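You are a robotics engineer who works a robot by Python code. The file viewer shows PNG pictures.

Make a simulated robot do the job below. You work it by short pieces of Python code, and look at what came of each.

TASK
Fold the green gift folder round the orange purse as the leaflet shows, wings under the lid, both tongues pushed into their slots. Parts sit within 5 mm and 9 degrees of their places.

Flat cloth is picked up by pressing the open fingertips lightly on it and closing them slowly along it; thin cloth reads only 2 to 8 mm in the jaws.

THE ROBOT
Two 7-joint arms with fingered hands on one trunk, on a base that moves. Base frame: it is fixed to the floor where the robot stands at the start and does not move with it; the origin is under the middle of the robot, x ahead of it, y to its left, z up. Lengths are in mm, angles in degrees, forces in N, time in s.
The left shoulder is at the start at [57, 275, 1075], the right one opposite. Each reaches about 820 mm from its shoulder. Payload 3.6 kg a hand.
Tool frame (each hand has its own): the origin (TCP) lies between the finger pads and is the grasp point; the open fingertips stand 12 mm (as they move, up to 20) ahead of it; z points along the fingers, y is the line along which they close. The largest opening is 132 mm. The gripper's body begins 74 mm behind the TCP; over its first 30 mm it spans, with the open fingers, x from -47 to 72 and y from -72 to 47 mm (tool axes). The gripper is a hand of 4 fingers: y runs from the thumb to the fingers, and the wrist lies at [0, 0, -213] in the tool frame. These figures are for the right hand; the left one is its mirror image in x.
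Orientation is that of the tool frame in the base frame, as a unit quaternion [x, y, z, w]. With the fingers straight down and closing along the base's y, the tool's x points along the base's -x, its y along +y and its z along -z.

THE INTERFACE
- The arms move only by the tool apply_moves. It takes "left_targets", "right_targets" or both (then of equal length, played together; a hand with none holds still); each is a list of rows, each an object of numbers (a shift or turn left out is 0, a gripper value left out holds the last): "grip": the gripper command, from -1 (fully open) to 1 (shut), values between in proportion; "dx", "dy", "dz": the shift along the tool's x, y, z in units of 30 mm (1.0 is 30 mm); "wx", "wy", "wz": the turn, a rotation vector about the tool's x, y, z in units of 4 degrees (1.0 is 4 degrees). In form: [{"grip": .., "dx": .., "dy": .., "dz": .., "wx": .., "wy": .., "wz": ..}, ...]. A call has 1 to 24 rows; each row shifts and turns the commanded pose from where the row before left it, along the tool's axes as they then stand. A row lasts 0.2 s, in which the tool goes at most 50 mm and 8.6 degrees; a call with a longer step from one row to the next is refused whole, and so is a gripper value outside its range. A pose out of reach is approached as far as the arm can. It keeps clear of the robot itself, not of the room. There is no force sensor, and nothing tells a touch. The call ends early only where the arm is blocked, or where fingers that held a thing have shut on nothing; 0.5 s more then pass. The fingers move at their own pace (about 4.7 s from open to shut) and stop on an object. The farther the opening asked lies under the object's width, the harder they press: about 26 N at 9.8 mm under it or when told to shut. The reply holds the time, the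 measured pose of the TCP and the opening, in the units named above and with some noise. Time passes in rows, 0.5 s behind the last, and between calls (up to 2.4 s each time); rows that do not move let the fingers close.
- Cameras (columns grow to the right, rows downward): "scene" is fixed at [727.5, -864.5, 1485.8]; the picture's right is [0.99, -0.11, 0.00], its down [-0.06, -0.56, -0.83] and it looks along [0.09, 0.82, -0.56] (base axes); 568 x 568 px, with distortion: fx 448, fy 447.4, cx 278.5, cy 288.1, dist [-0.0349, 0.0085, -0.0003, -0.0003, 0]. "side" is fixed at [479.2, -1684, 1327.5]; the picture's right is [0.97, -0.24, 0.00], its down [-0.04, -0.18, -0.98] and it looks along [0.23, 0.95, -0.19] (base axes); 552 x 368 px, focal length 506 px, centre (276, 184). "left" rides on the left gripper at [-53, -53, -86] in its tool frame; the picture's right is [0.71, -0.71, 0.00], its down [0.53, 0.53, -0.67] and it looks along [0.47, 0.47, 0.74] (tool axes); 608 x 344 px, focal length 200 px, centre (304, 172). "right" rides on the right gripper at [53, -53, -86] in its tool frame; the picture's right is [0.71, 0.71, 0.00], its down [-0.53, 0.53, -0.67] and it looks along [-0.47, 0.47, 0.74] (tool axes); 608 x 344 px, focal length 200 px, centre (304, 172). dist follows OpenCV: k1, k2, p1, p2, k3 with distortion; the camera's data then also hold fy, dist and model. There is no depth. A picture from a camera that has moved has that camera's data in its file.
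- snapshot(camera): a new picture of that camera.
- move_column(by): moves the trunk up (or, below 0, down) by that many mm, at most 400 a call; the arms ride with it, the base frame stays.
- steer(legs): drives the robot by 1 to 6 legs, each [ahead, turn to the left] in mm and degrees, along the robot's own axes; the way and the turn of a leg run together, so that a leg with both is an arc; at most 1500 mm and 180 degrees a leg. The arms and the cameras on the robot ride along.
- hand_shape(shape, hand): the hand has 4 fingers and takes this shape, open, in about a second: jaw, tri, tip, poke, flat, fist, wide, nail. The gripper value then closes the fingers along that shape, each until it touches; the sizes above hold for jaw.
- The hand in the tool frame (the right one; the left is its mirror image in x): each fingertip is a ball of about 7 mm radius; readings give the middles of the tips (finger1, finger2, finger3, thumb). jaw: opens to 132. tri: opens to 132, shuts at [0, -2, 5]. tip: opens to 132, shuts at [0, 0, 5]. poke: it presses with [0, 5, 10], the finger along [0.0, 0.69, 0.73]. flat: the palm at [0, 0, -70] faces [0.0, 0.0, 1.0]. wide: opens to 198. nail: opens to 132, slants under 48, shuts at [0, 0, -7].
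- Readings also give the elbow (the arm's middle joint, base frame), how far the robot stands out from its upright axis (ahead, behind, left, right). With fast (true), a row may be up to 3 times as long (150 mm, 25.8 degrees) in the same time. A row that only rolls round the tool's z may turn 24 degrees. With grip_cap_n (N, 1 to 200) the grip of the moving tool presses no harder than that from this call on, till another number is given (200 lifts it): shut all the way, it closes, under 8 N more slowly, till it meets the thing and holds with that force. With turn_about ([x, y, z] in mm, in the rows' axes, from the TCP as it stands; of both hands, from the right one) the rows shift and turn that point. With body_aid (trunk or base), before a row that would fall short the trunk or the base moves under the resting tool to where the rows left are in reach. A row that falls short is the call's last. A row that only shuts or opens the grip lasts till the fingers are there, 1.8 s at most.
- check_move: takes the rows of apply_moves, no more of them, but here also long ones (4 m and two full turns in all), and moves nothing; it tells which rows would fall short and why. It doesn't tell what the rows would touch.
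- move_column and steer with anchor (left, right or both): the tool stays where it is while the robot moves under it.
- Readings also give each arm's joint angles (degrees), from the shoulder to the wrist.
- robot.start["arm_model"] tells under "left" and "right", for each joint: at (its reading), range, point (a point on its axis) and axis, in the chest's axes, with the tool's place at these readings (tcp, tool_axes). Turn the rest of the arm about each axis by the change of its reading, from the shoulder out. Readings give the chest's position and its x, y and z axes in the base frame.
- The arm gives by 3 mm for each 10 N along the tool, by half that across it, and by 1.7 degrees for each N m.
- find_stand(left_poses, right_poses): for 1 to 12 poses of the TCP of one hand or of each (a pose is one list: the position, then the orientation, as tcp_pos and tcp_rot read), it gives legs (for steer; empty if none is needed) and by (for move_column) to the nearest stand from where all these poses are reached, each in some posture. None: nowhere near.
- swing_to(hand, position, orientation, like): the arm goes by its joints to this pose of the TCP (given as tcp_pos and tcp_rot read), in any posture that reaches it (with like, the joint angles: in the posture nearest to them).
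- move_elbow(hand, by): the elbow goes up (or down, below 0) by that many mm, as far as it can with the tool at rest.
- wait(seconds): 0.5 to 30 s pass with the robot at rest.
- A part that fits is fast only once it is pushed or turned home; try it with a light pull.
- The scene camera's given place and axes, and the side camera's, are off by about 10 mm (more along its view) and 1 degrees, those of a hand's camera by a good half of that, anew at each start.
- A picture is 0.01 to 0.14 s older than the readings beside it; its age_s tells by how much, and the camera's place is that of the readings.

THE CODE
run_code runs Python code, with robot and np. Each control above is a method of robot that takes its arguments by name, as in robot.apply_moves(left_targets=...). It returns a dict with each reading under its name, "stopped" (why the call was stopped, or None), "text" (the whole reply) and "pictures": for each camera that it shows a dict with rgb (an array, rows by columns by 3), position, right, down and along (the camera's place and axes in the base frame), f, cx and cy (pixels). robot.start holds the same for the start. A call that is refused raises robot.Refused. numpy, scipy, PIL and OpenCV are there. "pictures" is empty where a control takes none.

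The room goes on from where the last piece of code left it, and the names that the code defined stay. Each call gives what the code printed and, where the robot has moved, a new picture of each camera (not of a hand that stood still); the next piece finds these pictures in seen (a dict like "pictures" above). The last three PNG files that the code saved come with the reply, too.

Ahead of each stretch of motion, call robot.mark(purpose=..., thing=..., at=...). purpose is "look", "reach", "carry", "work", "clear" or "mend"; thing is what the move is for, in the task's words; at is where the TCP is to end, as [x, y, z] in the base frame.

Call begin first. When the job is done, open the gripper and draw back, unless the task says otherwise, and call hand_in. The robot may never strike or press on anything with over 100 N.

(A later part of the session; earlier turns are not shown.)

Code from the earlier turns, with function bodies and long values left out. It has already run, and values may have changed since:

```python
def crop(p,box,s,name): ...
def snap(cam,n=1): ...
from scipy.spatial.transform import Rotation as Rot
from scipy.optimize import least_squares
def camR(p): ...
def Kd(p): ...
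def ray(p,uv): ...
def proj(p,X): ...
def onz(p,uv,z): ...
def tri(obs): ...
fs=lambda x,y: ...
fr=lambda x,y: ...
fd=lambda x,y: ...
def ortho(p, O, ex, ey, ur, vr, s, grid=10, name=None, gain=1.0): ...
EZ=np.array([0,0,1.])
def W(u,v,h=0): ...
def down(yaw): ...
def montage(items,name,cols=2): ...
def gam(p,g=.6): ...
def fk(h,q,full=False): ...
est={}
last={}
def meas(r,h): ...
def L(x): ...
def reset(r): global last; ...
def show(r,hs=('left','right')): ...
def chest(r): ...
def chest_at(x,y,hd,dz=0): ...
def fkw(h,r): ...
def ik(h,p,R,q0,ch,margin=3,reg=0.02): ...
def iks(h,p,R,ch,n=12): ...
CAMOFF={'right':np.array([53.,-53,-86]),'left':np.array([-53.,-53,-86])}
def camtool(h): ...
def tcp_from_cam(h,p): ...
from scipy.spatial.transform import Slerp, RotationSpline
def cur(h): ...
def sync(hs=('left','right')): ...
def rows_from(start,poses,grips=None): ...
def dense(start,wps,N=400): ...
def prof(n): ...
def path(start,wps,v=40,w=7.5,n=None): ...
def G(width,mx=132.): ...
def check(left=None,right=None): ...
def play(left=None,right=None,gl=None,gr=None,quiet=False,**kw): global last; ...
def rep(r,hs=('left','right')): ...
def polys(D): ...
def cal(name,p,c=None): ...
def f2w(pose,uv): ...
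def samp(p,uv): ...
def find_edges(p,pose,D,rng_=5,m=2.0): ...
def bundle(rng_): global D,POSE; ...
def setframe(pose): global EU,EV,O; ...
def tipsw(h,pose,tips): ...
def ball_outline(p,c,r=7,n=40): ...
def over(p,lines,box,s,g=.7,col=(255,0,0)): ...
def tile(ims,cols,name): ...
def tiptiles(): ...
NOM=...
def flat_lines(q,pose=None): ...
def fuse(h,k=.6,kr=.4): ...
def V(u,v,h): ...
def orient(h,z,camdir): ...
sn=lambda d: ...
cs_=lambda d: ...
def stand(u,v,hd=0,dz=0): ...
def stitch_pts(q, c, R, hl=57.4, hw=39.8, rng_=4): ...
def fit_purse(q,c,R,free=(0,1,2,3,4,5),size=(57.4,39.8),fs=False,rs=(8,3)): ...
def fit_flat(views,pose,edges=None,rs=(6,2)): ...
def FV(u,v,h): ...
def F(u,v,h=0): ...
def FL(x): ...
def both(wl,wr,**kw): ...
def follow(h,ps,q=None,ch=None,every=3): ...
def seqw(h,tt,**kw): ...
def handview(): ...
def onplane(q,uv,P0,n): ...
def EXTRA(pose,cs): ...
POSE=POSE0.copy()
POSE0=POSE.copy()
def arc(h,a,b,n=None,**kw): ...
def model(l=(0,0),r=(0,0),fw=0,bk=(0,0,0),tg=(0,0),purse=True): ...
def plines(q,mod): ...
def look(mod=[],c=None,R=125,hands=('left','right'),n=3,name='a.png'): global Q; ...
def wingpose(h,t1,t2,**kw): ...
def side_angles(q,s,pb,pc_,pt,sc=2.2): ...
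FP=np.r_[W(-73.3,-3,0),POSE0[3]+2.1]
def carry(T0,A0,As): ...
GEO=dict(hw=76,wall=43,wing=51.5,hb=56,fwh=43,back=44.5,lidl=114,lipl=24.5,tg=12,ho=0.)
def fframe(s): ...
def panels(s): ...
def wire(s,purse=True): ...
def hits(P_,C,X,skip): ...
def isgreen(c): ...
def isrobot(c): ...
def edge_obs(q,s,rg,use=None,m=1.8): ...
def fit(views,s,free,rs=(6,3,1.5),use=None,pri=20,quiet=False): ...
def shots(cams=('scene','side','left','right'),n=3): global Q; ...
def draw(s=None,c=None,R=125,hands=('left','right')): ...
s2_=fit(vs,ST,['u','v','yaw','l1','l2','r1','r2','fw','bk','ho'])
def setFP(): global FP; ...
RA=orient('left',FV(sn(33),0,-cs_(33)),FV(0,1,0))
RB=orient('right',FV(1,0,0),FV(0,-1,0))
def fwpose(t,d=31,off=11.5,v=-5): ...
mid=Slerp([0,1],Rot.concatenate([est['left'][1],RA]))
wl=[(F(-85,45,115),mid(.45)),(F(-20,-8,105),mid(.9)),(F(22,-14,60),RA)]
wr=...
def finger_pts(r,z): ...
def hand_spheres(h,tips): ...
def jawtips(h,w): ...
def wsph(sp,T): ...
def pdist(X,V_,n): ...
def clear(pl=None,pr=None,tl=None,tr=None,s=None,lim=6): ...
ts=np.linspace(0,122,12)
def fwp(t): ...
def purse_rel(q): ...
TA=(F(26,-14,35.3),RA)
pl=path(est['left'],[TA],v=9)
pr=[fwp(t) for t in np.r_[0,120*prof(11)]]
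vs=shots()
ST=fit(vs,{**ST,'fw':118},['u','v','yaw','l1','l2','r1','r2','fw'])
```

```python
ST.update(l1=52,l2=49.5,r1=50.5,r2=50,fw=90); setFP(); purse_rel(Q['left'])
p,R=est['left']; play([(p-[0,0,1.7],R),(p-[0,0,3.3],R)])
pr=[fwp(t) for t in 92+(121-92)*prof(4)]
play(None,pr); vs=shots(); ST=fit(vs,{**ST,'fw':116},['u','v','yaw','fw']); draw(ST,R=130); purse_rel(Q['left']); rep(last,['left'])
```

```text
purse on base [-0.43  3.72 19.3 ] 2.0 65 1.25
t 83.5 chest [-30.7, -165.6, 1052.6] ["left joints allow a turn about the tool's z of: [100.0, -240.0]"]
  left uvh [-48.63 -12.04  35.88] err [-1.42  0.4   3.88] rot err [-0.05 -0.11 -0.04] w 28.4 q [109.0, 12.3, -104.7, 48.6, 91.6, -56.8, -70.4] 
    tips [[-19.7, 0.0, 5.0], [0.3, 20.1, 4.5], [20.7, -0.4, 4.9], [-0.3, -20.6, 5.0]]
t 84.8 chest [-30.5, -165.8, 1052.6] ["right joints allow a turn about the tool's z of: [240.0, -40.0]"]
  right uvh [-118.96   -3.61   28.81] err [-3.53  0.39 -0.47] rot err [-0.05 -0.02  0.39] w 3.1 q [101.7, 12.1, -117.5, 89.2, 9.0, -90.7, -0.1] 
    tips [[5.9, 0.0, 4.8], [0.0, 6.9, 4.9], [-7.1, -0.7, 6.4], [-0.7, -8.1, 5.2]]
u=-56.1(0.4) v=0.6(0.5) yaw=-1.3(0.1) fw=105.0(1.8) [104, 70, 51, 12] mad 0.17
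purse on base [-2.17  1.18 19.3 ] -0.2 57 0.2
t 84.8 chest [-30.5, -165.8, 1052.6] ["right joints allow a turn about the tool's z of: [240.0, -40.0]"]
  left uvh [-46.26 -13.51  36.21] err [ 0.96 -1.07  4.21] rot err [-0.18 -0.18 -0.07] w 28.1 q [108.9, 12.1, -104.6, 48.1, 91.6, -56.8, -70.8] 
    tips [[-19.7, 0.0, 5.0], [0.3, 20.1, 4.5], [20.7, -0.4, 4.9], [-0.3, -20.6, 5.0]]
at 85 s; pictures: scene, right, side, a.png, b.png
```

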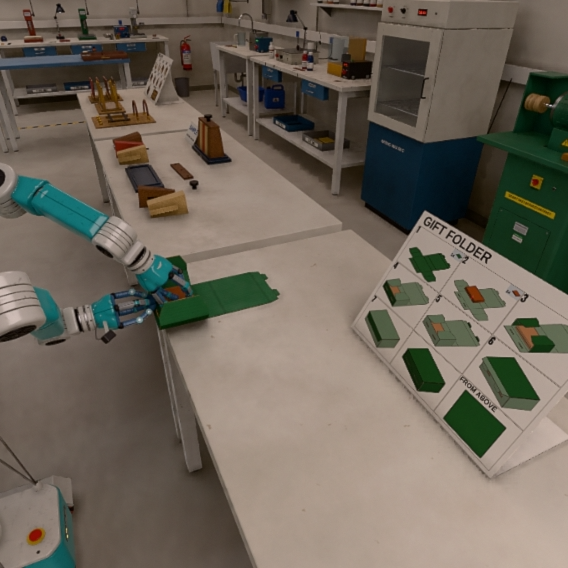

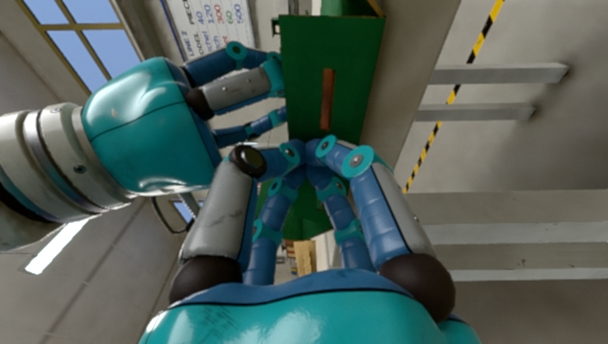

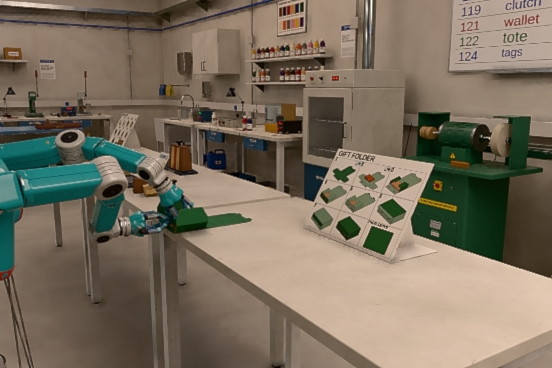

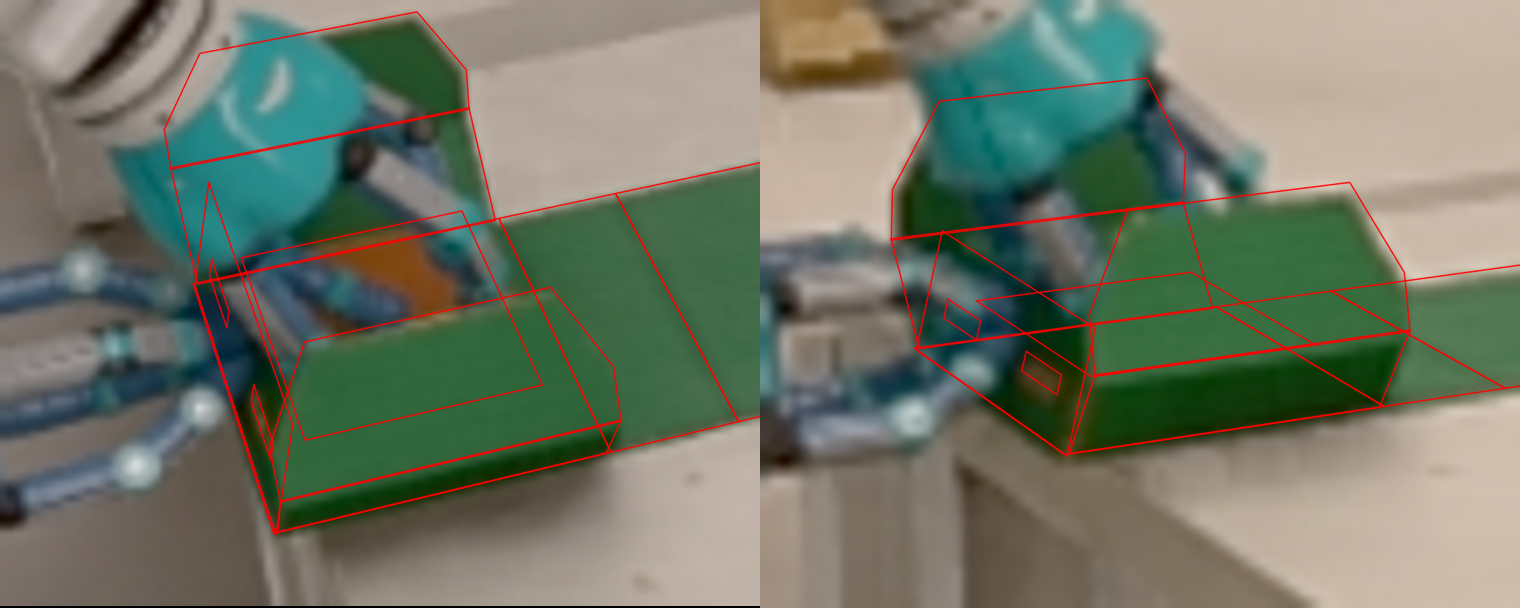

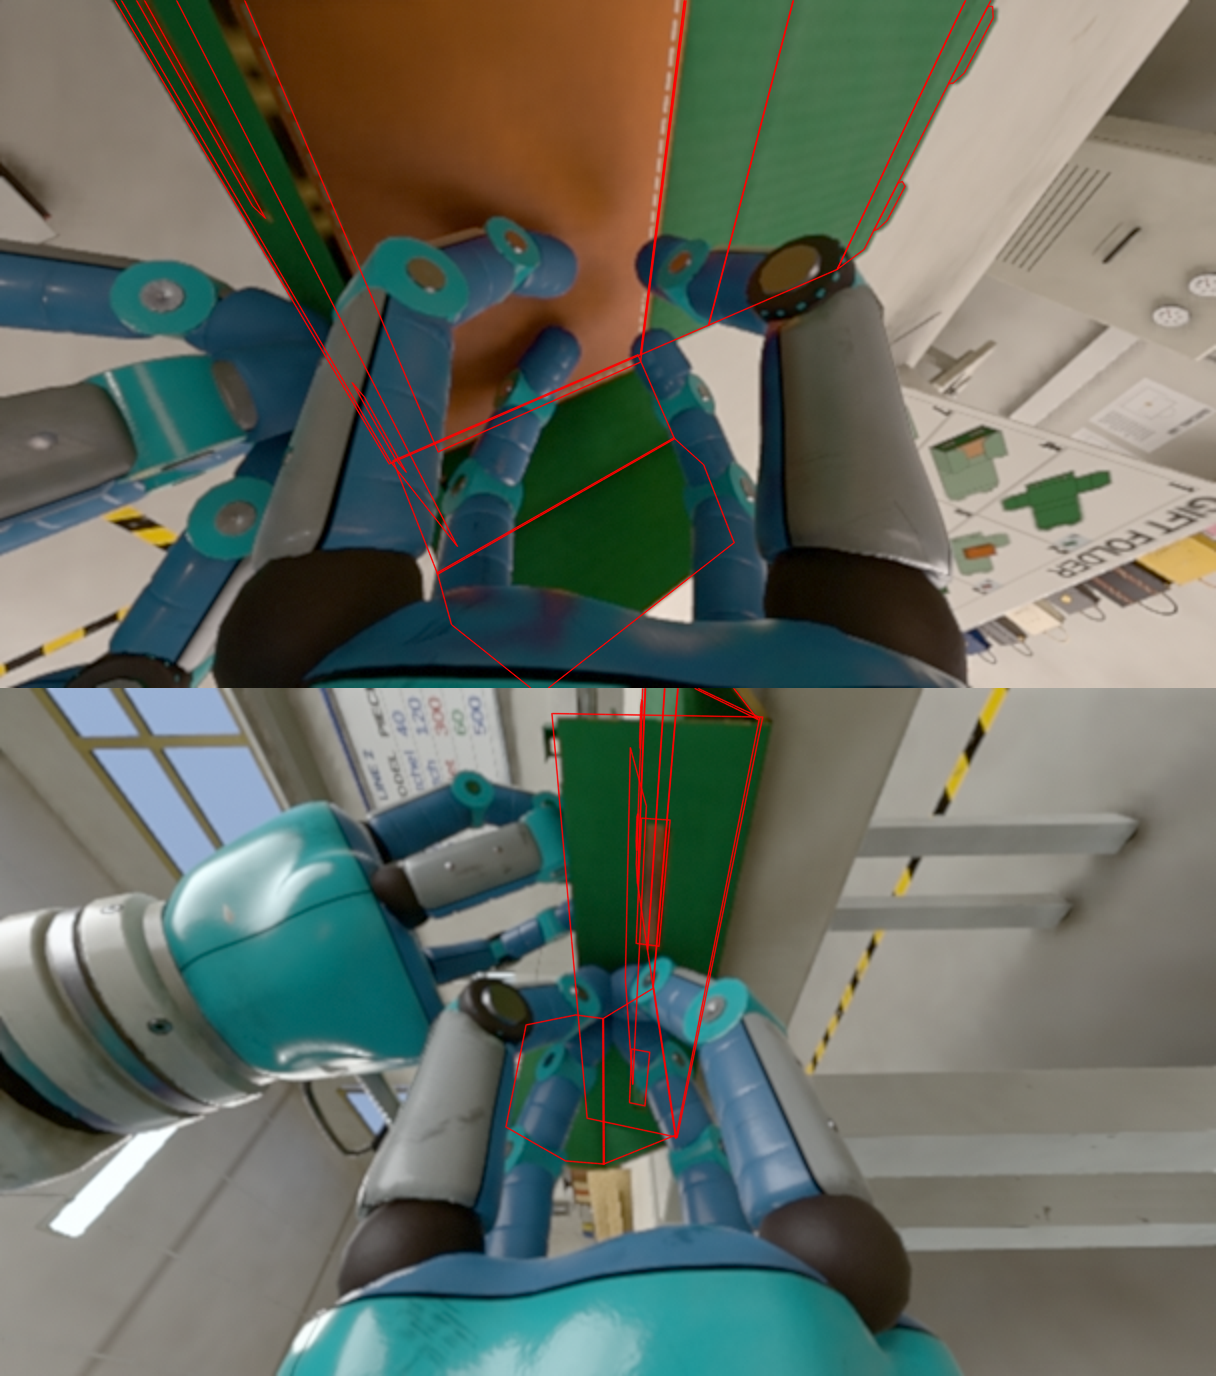

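```python
setFP(); p,R=est['right']
robot.mark(purpose='clear',thing='front wall with the slots',at=F(-125,-5,30).tolist())
pr=path(est['right'],[(F(-85,-5,24),R),(F(-125,-12,26),R)],v=16)
play(None,pr); vs=shots(); ST=fit(vs,{**ST,'fw':55},['u','v','yaw','fw']); draw(ST,R=130); purse_rel(Q['left']); rep(last,['left'])
```

```text
t 86.7 chest [-31.9, -166.2, 1052.6] ["right joints allow a turn about the tool's z of: [250.0, -40.0]"]
  right uvh [-182.62   -9.15   24.88] err [-1.32 -0.65 -1.12] rot err [0.12 0.02 0.21] w 0.2 q [102.1, 11.5, -117.2, 101.5, 10.0, -103.2, 1.9] 
    tips [[7.3, -0.2, 6.2], [-0.5, 8.2, 5.7], [-7.0, -0.4, 6.4], [-0.8, -7.2, 5.4]]
u=-57.2(0.4) v=-0.1(0.4) yaw=-1.7(0.1) fw=55.3(0.5) [112, 61, 44, 29] mad 0.18
purse on base [-0.71  2.19 19.3 ] 1.1 74 1.1
t 86.7 chest [-31.9, -166.2, 1052.6] ["right joints allow a turn about the tool's z of: [250.0, -40.0]"]
  left uvh [-46.64 -13.74  36.24] err [ 0.57 -1.3   4.24] rot err [-0.27 -0.19 -0.01] w 28.7 q [108.9, 12.2, -104.7, 48.4, 91.5, -56.6, -70.4] 
    tips [[-21.5, 0.1, 5.5], [0.3, 20.1, 4.5], [20.7, -0.4, 4.9], [-0.3, -20.6, 5.0]]
at 87 s; pictures: scene, right, side, a.png, b.png
```

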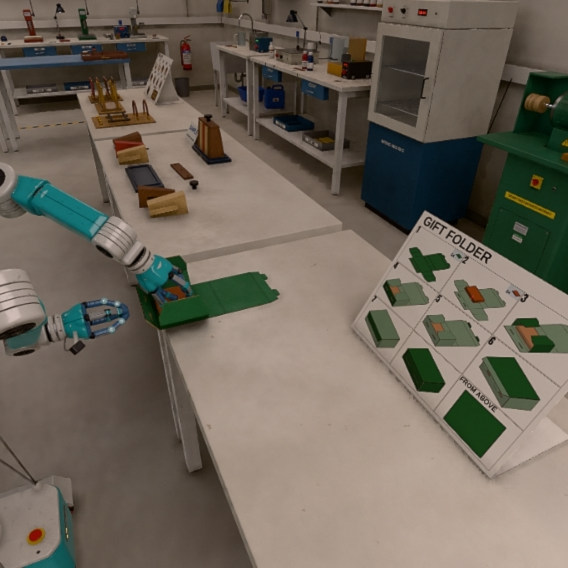

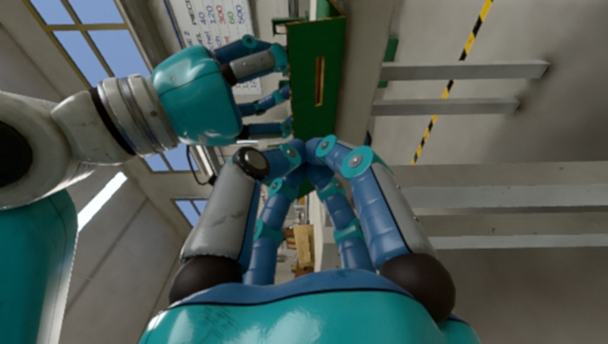

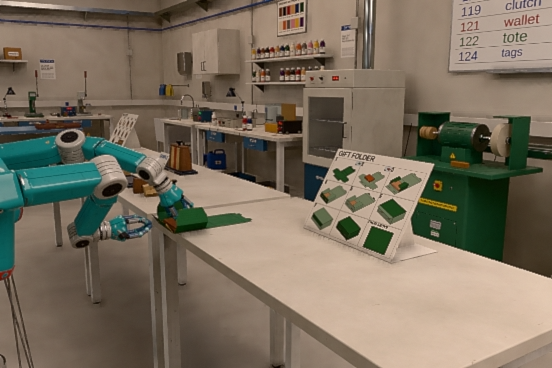

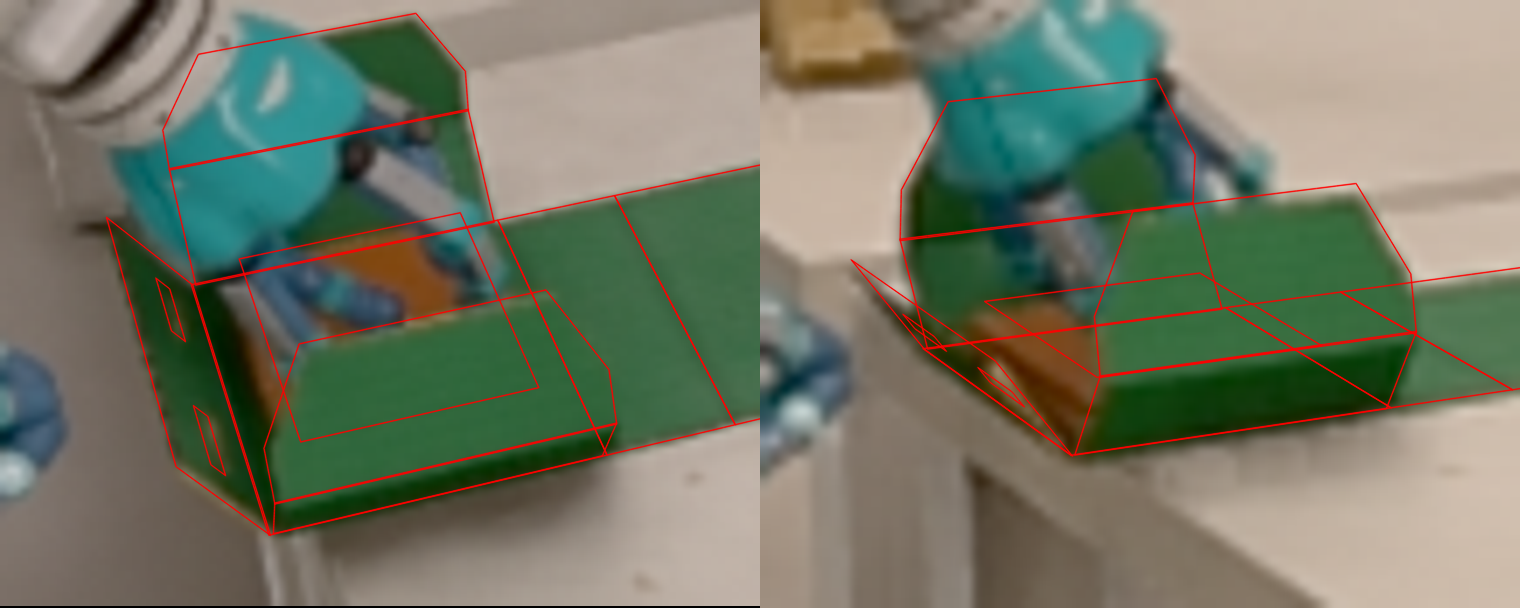

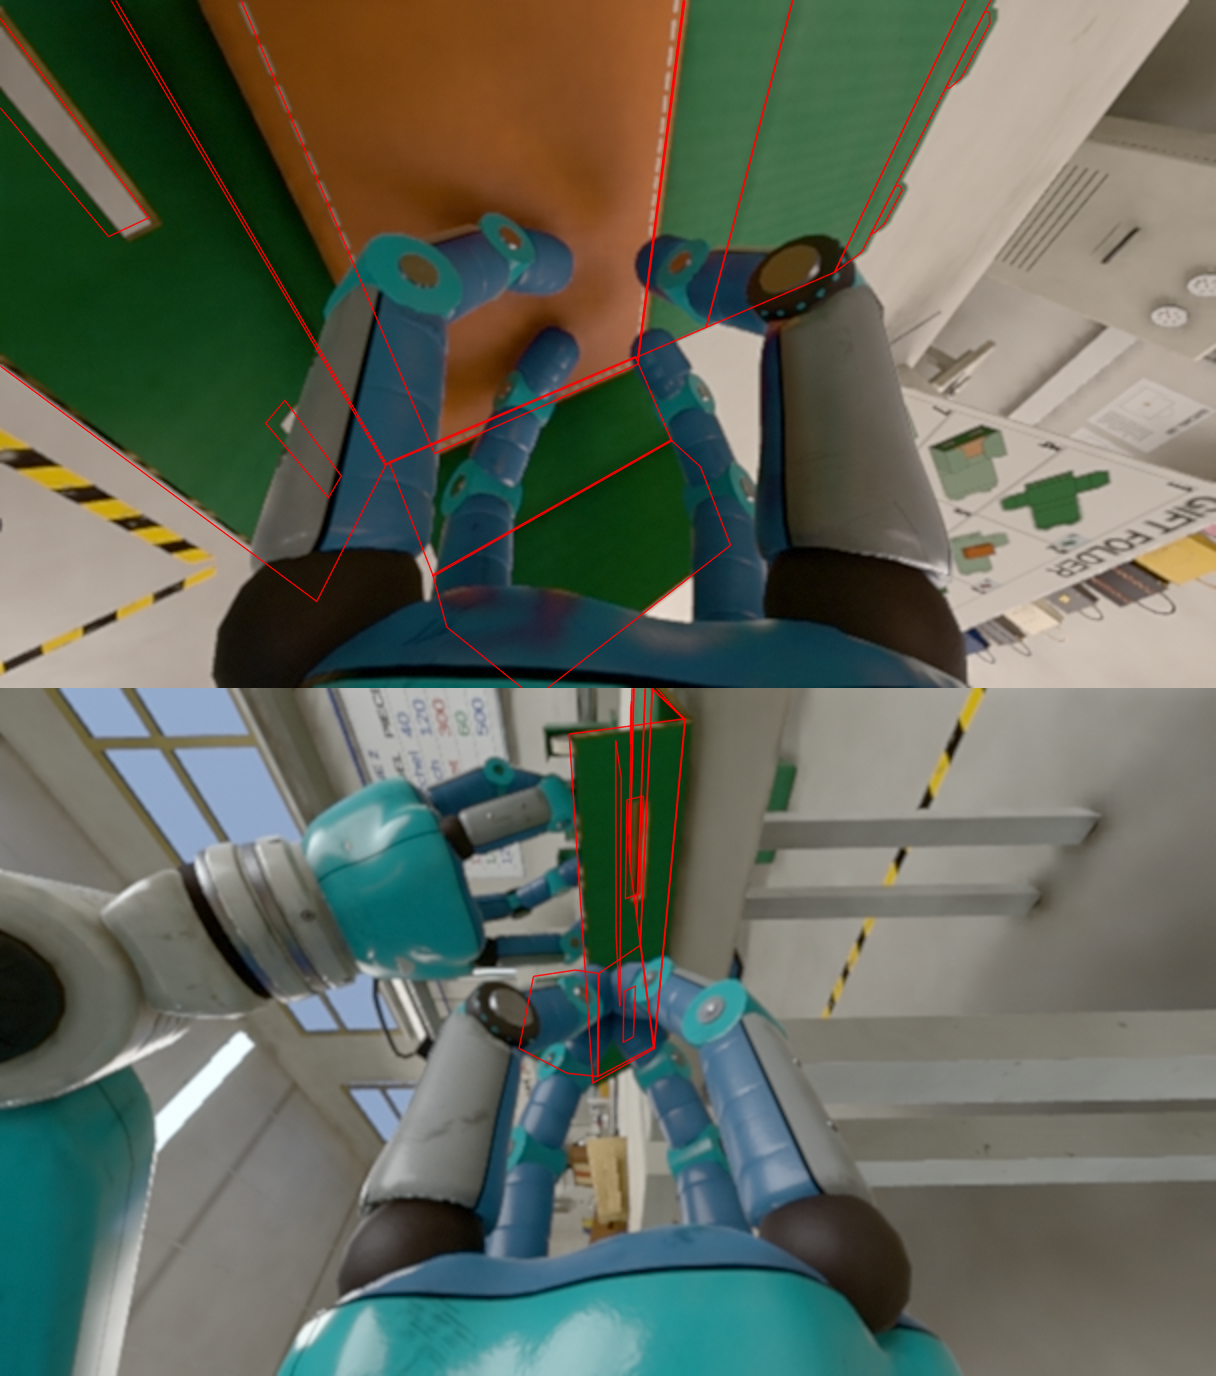

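```python
setFP(); fuse('right',.5)
def tilt(t,az): return FV(sn(t)*cs_(az),sn(t)*sn(az),-cs_(t))
RA2=orient('left',tilt(43,-35),FV(sn(35),cs_(35),0)); RB2=orient('right',-EZ,FV(1,-1,0))
p,R=est['left']
wl=[(p+[0,0,25],R),(F(40,5,110),Slerp([0,1],Rot.concatenate([R,RA2]))(.4)),(F(70,45,125),RA2)]
p,R=est['right']
wr=[(F(-125,-120,75),Slerp([0,1],Rot.concatenate([R,RB2]))(.35)),(F(-95,-220,125),RB2)]
pl,pr=both(wl,wr); print(len(pl)); clear(pl,pr)
if check(pl,pr):
    robot.mark(purpose='reach',thing='tongues',at=F(225,0,10).tolist())
    play(pl,pr)
    print(ik('right',F(250,0,25),RB2,np.array(last['right_joint angles']),stand(-432,28,18)),ik('left',F(150,45,14),RA2,np.array(last['left_joint angles']),stand(-432,28,18)))
```

```text
17
every row is in reach
left fingertips at the last pose, as now bent (base frame): [[629.0, 120.0, 962.0], [621.0, 92.0, 962.0], [641.0, 85.0, 982.0], [650.0, 113.0, 982.0]]
right fingertips at the last pose, as now bent (base frame): [[552.0, -204.0, 970.0], [542.0, -199.0, 971.0], [548.0, -190.0, 970.0], [556.0, -195.0, 971.0]]
t 90.6 chest [-31.5, -165.8, 1052.4] ["left joints allow a turn about the tool's z of: [30.0, -320.0]", "right joints allow a turn about the tool's z of: [330.0, -30.0]"]
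  left uvh [ 14.11  42.6  124.54] err [ 0.03 -0.26 -0.46] rot err [0.   0.11 0.1 ] w 28.4 q [101.7, 28.2, -83.7, 45.2, 102.9, -47.6, -133.8] 
    tips [[-21.0, 0.1, 5.8], [0.5, 20.9, 5.6], [20.7, -0.4, 4.9], [-0.3, -20.6, 5.0]]
  right uvh [-157.75 -215.3   124.8 ] err [ 0.92  1.86 -0.2 ] rot err [ 0.15 -0.11 -0.41] w 2.7 q [121.5, 47.9, -114.0, 72.9, 128.6, -78.0, -141.6] 
    tips [[6.4, 0.2, 6.0], [-0.5, 8.2, 5.7], [-7.5, 0.0, 5.1], [0.1, -7.7, 4.3]]
(array([ 112.24,   43.42, -118.72,   68.65,  127.7 ,  -67.91, -127.6 ]), np.float64(0.0027347041642075665)) (array([ 94.19,  18.78, -81.83,  86.09,  61.63, -46.3 , -90.18]), np.float64(0.026273880884700188))
at 91 s; pictures: scene, right, left, side
```

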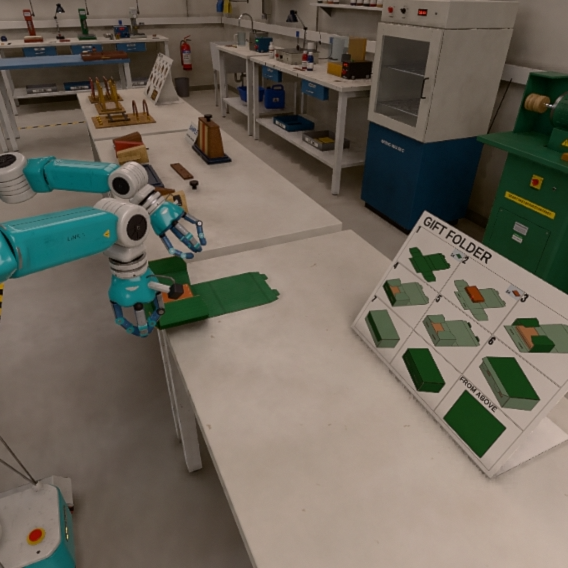

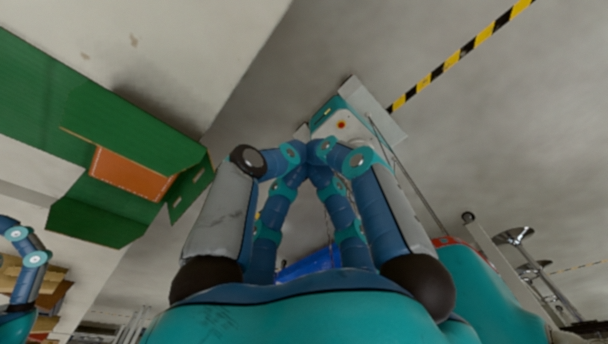

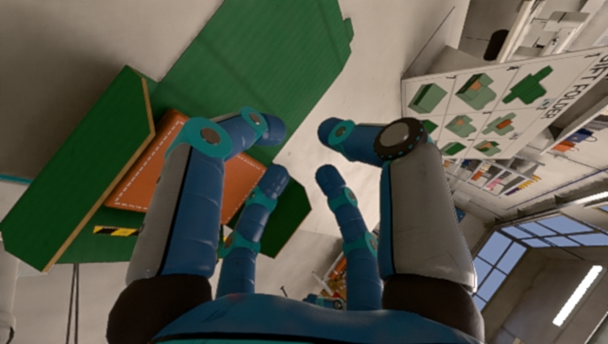

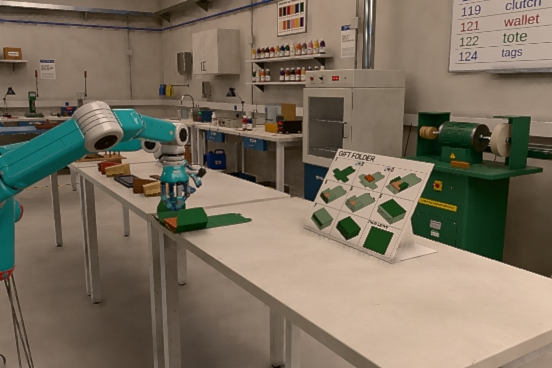

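```python
vs=shots(); ST=fit(vs,ST,['u','v','yaw','l1','l2','r1','r2','fw']); purse_rel(Q['left']); purse_rel(Q['right']); STa=dict(ST); Qa=Q
r=robot.steer(legs=[[285,18]],anchor='left'); last.update(r); print(r['stopped']); rep(r,['left']); sync()
b=last['robot x, y, heading']; print(L([b[0],b[1],0]),b[2]-POSE[3],FL(est['right'][0]))
clear([est['left']],[est['right']],tr=[[96,0,-10],[0,72,5],[-96,0,-10],[0,-72,5]],lim=25)
vs=shots(); ST=fit(vs,ST,['u','v','yaw']); Qb=Q
```

```text
u=-56.8(0.3) v=-0.5(0.3) yaw=-1.2(0.0) l1=52.8(0.2) l2=48.0(0.3) r1=48.9(0.3) r2=49.4(0.5) fw=53.5(0.5) [108, 66, 146, 139] mad 0.21
purse on base [ 1.01  1.2  19.3 ] 0.4 108 0.19
purse on base [-0.86 -1.79 19.3 ] 0.1 115 0.17
None
t 97.5 chest [225.5, -43.2, 1053.6] 
  left uvh [ 11.18  37.37 124.44] err [-2.89 -5.49 -0.56] rot err [-0.05  0.1  -0.32] w 28.4 q [120.7, 31.1, -92.4, 107.3, 73.9, -41.3, -71.0] 
    tips [[-21.0, 0.1, 5.8], [0.5, 20.9, 5.6], [20.7, -0.4, 4.9], [-0.3, -20.6, 5.0]]
[-434.41   26.54 -851.95] 17.068504113712322 [214.77   9.41 124.96]
u=-57.1(0.5) v=-0.1(0.3) yaw=-1.2(0.0) [131, 78, 132, 168] mad 0.19
at 97 s; pictures: scene, right, left, side
```

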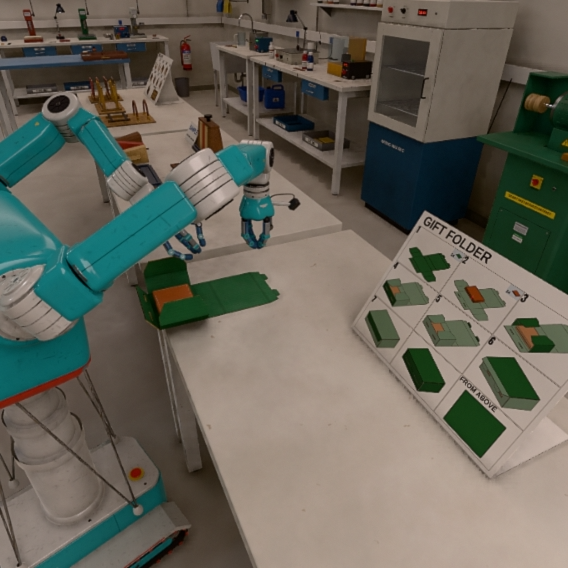

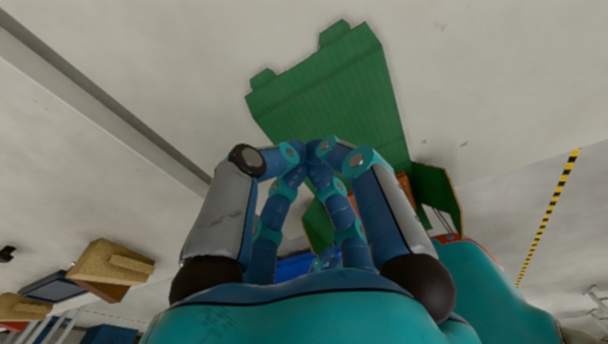

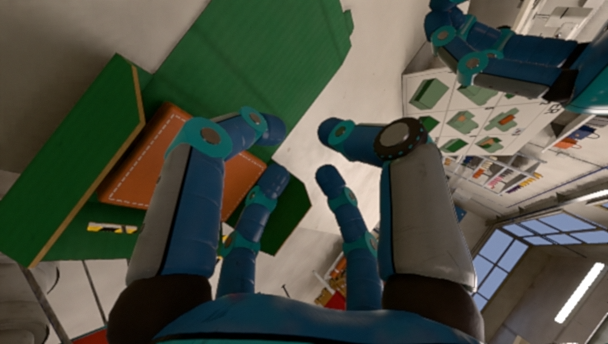

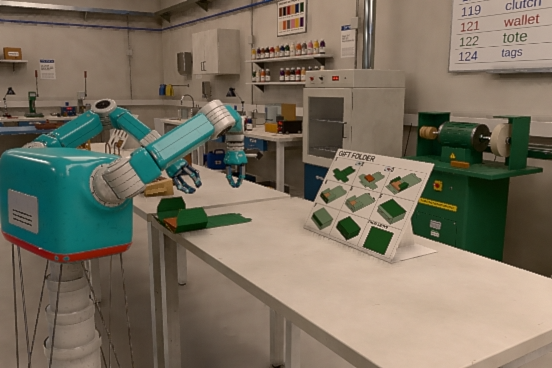

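```python
setFP()
r=robot.hand_shape(shape='nail',hand='right'); last.update(r); print(r['right_fingertips'])
pl,pr=both([(F(125,45,60),RA2),(F(148,45,30),RA2)],[(F(225,0,35),RB2)],v=22)
clear(pl,pr,tl=jawtips('left',2),tr=[last['right_fingertips'][0],[0,22,-5],last['right_fingertips'][2],[0,-22,-5]])
if check(pl,pr):
    play(pl,pr,gl=G(14),gr=G(30)); vs=shots(); ST=fit(vs,ST,['u','v','yaw'])
    ims=[]
    X=tipsw('right',cur('right'),last['right_fingertips'])
    for cam,k,r_ in(('right',3,45),('right',1,45),('left',3,45),('scene',3,25),('side',3,18)):
        q=Q[cam]; x,y=proj(q,X[k])[0].astype(int); ims.append(over(q,[ball_outline(q,X[j]) for j in(1,3)],(x-r_,y-r_,x+r_,y+r_),250/r_,.55))
    tile(ims,3,'a.png')
```

```text
[[90.9, -0.2, -5.1], [-0.3, 69.2, 7.0], [-92.3, -0.4, -6.4], [0.0, -70.8, 6.5]]
every row is in reach
left fingertips at the last pose, as now bent (base frame): [[704.0, 144.0, 867.0], [694.0, 116.0, 868.0], [715.0, 109.0, 888.0], [724.0, 137.0, 888.0]]
right fingertips at the last pose, as now bent (base frame): [[819.0, 20.0, 892.0], [726.0, 88.0, 879.0], [767.0, 196.0, 892.0], [862.0, 128.0, 881.0]]
t 100.5 chest [225.6, -43.1, 1053.9] ["left joints allow a turn about the tool's z of: [110.0, -300.0]", "right joints allow a turn about the tool's z of: [310.0, -50.0]"]
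  left uvh [91.55 41.49 30.54] err [-0.22 -0.35  0.54] rot err [-0.05  0.06 -0.35] w 13.0 q [108.9, 21.2, -98.2, 87.9, 70.5, -32.8, -81.3] 
    tips [[-13.9, 0.1, 5.6], [0.0, 13.3, 4.6], [14.3, -0.1, 4.7], [0.3, -12.1, 4.9]]
  right uvh [168.6   -3.85  35.67] err [0.78 0.89 0.67] rot err [-0.15 -0.04 -0.01] w 32.1 q [114.2, 44.1, -117.0, 74.2, 125.8, -67.8, -122.9] 
    tips [[92.7, 0.0, -6.8], [0.4, 21.9, -7.4], [-94.3, 0.0, -7.0], [0.2, -24.3, -6.0]]
u=-56.5(0.3) v=0.4(0.3) yaw=-1.3(0.0) [107, 73, 87, 134] mad 0.2
at 100 s; pictures: scene, right, left, side, a.png
```

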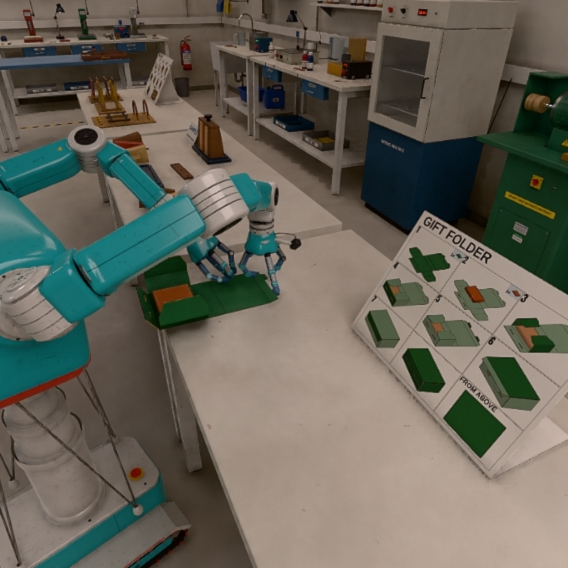

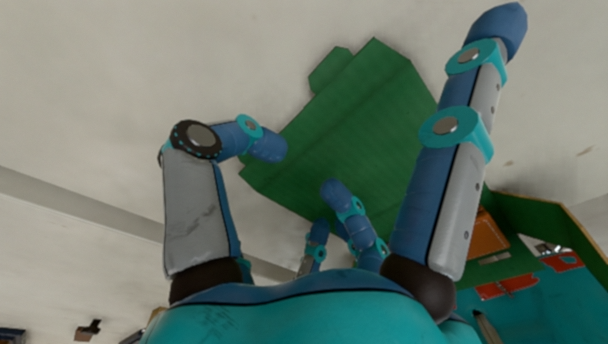

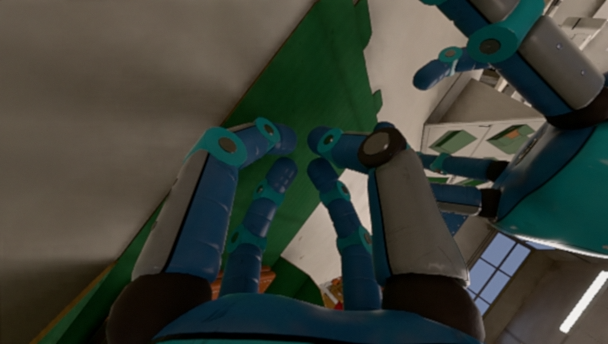

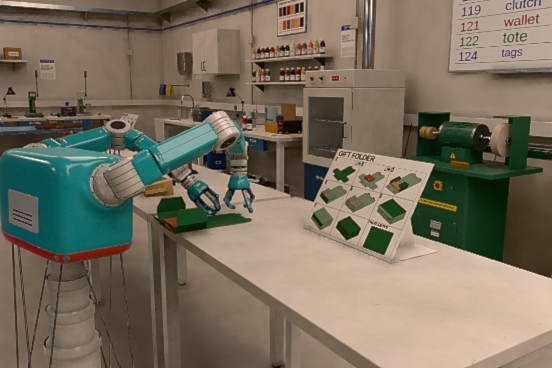

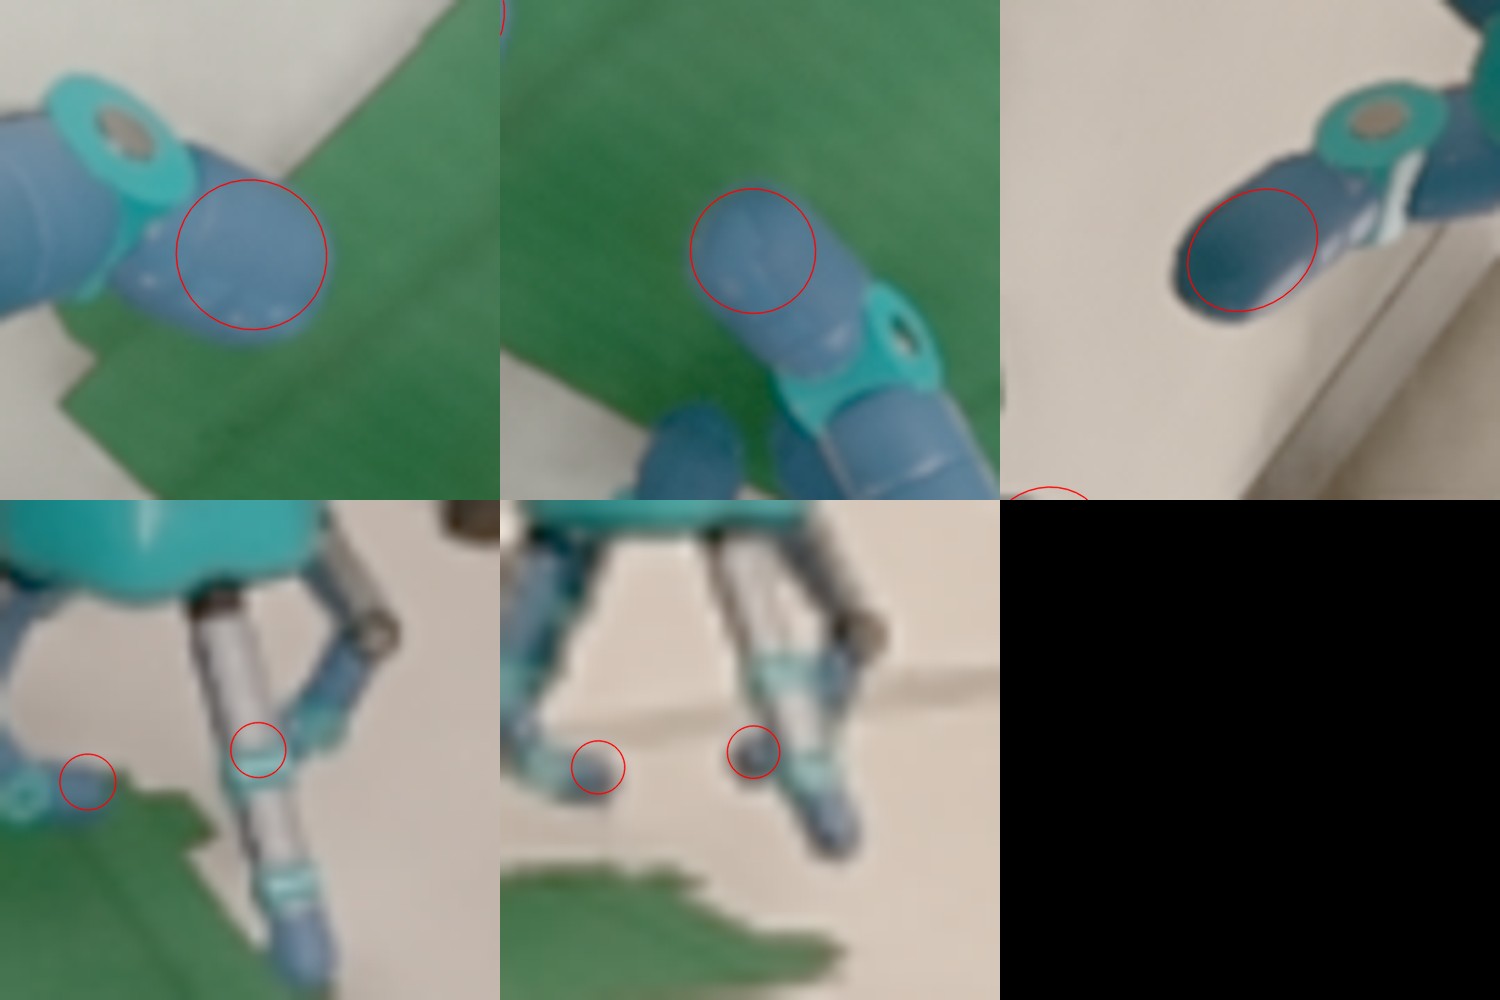

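```python
setFP(); fuse('left',.4); fuse('right',.4)
def rotv(deg): return Rot.from_rotvec(FV(0,1,0)*np.radians(deg))
RB2=orient('right',-EZ,FV(1,-1,0)); RN=rotv(4)*RB2; TH=np.array([0,-24,-6.3])
def bpose(u,h,v=0,R=None,tip=None):
    R=RN if R is None else R; return (F(u,v,h)-R.apply(TH if tip is None else tip),R)
print(FL(tipsw('right',bpose(253,5.5),last['right_fingertips'])))
pl,pr=both([(F(152,45,15),RA2)],[bpose(253,5.3)],v=9)
clear([pl[-1]]*3,[bpose(253,5),bpose(225,25),bpose(205,30)],lim=0)
play(pl,pr); print(FL(tipsw('right',cur('right'),last['right_fingertips'])),FL(tipsw('left',cur('left'),last['left_fingertips'])))
```

```text
[[229.09 -92.7    7.67]
 [207.29  -0.4    9.8 ]
 [229.11  94.3    7.87]
 [253.28  -0.2    5.18]]
0 l[20]-lid:-4 l[20]-table:-2 r[83]-table:-2
1 l[20]-lid:-4 l[20]-table:-2
2 l[20]-lid:-4 l[20]-table:-2 hands((69), (51)):1
t 102.0 chest [225.3, -43.2, 1053.4] ["left joints allow a turn about the tool's z of: [90.0, -300.0]", "right joints allow a turn about the tool's z of: [310.0, -50.0]"]
  left uvh [96.69 42.03 16.82] err [0.18 0.21 1.82] rot err [-0.1   0.08  0.17] w 13.5 q [107.5, 20.1, -98.6, 86.3, 68.9, -32.3, -80.6] 
    tips [[-12.4, 0.2, 5.0], [0.0, 13.3, 4.6], [14.3, -0.1, 4.7], [0.3, -12.1, 4.9]]
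  right uvh [172.01  -5.06  -0.36] err [-0.04 -0.09 -1.04] rot err [ 0.13 -0.34  0.23] w 31.7 q [109.3, 41.6, -117.0, 68.6, 128.5, -68.3, -127.6] 
    tips [[92.7, 0.0, -6.8], [0.4, 21.9, -7.4], [-94.3, 0.0, -7.0], [-0.1, -22.6, -7.0]]
[[229.39 -92.8    6.21]
 [207.2   -0.6    8.43]
 [228.64  94.19   6.86]
 [251.58   0.09   5.18]] [[154.59  54.04   7.07]
 [143.68  39.67   7.07]
 [155.1   30.88  20.35]
 [164.96  46.42  19.2 ]]
at 102 s; pictures: scene, right, left, side
```

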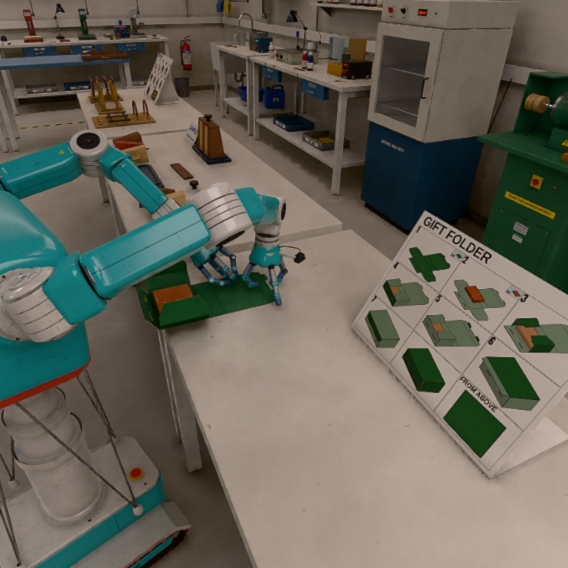

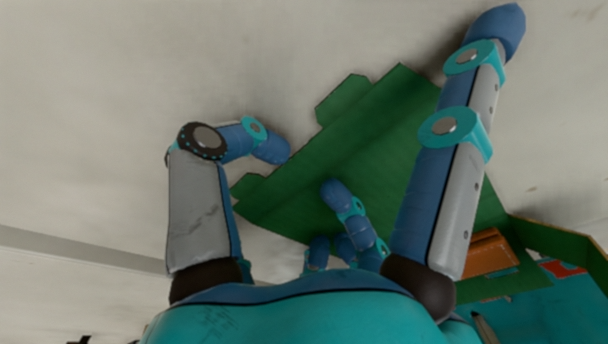

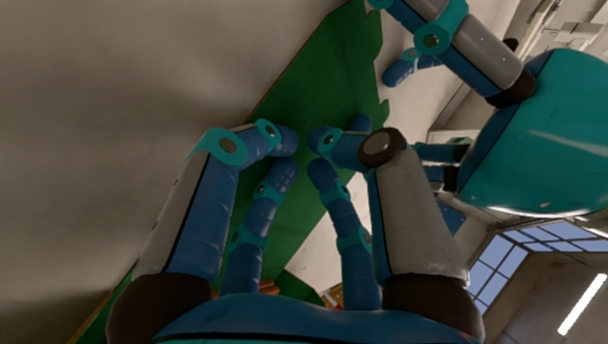

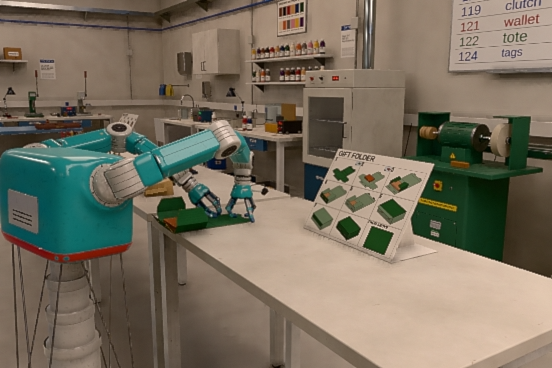

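```python
robot.mark(purpose='work',thing='lip with the tongues',at=bpose(236,18)[0].tolist())
pr=[bpose(u,5.6) for u in(250,247,244.5,243)]+[bpose(242.3,8),bpose(241,11.5),bpose(239,15.5),bpose(237,18)]
play(None,pr); print(FL(tipsw('right',cur('right'),last['right_fingertips'])))
vs=shots(); s_=fit(vs,{**ST,'lip':10},['u','v','yaw','lid','lip']); draw(s_,c=F(210,0,20),R=110)
```

```text
t 104.5 chest [225.3, -43.3, 1053.4] ["right joints allow a turn about the tool's z of: [310.0, -50.0]"]
  right uvh [156.51  -3.75  14.99] err [0.45 0.84 1.6 ] rot err [ 0.19 -0.35  0.1 ] w 31.1 q [111.6, 43.7, -116.6, 73.8, 127.7, -68.0, -124.6] 
    tips [[92.7, 0.0, -6.8], [0.4, 21.9, -7.4], [-94.3, 0.0, -7.0], [-0.1, -22.6, -7.0]]
[[213.64 -91.87  21.44]
 [191.67   0.38  23.76]
 [213.34  95.13  22.31]
 [236.05   0.97  20.53]]
u=-57.1(0.3) v=1.7(0.3) yaw=-1.5(0.0) lid=-0.1(0.1) lip=1.7(0.6) [96, 66, 76, 118] mad 0.22
at 105 s; pictures: scene, right, side, a.png, b.png
```

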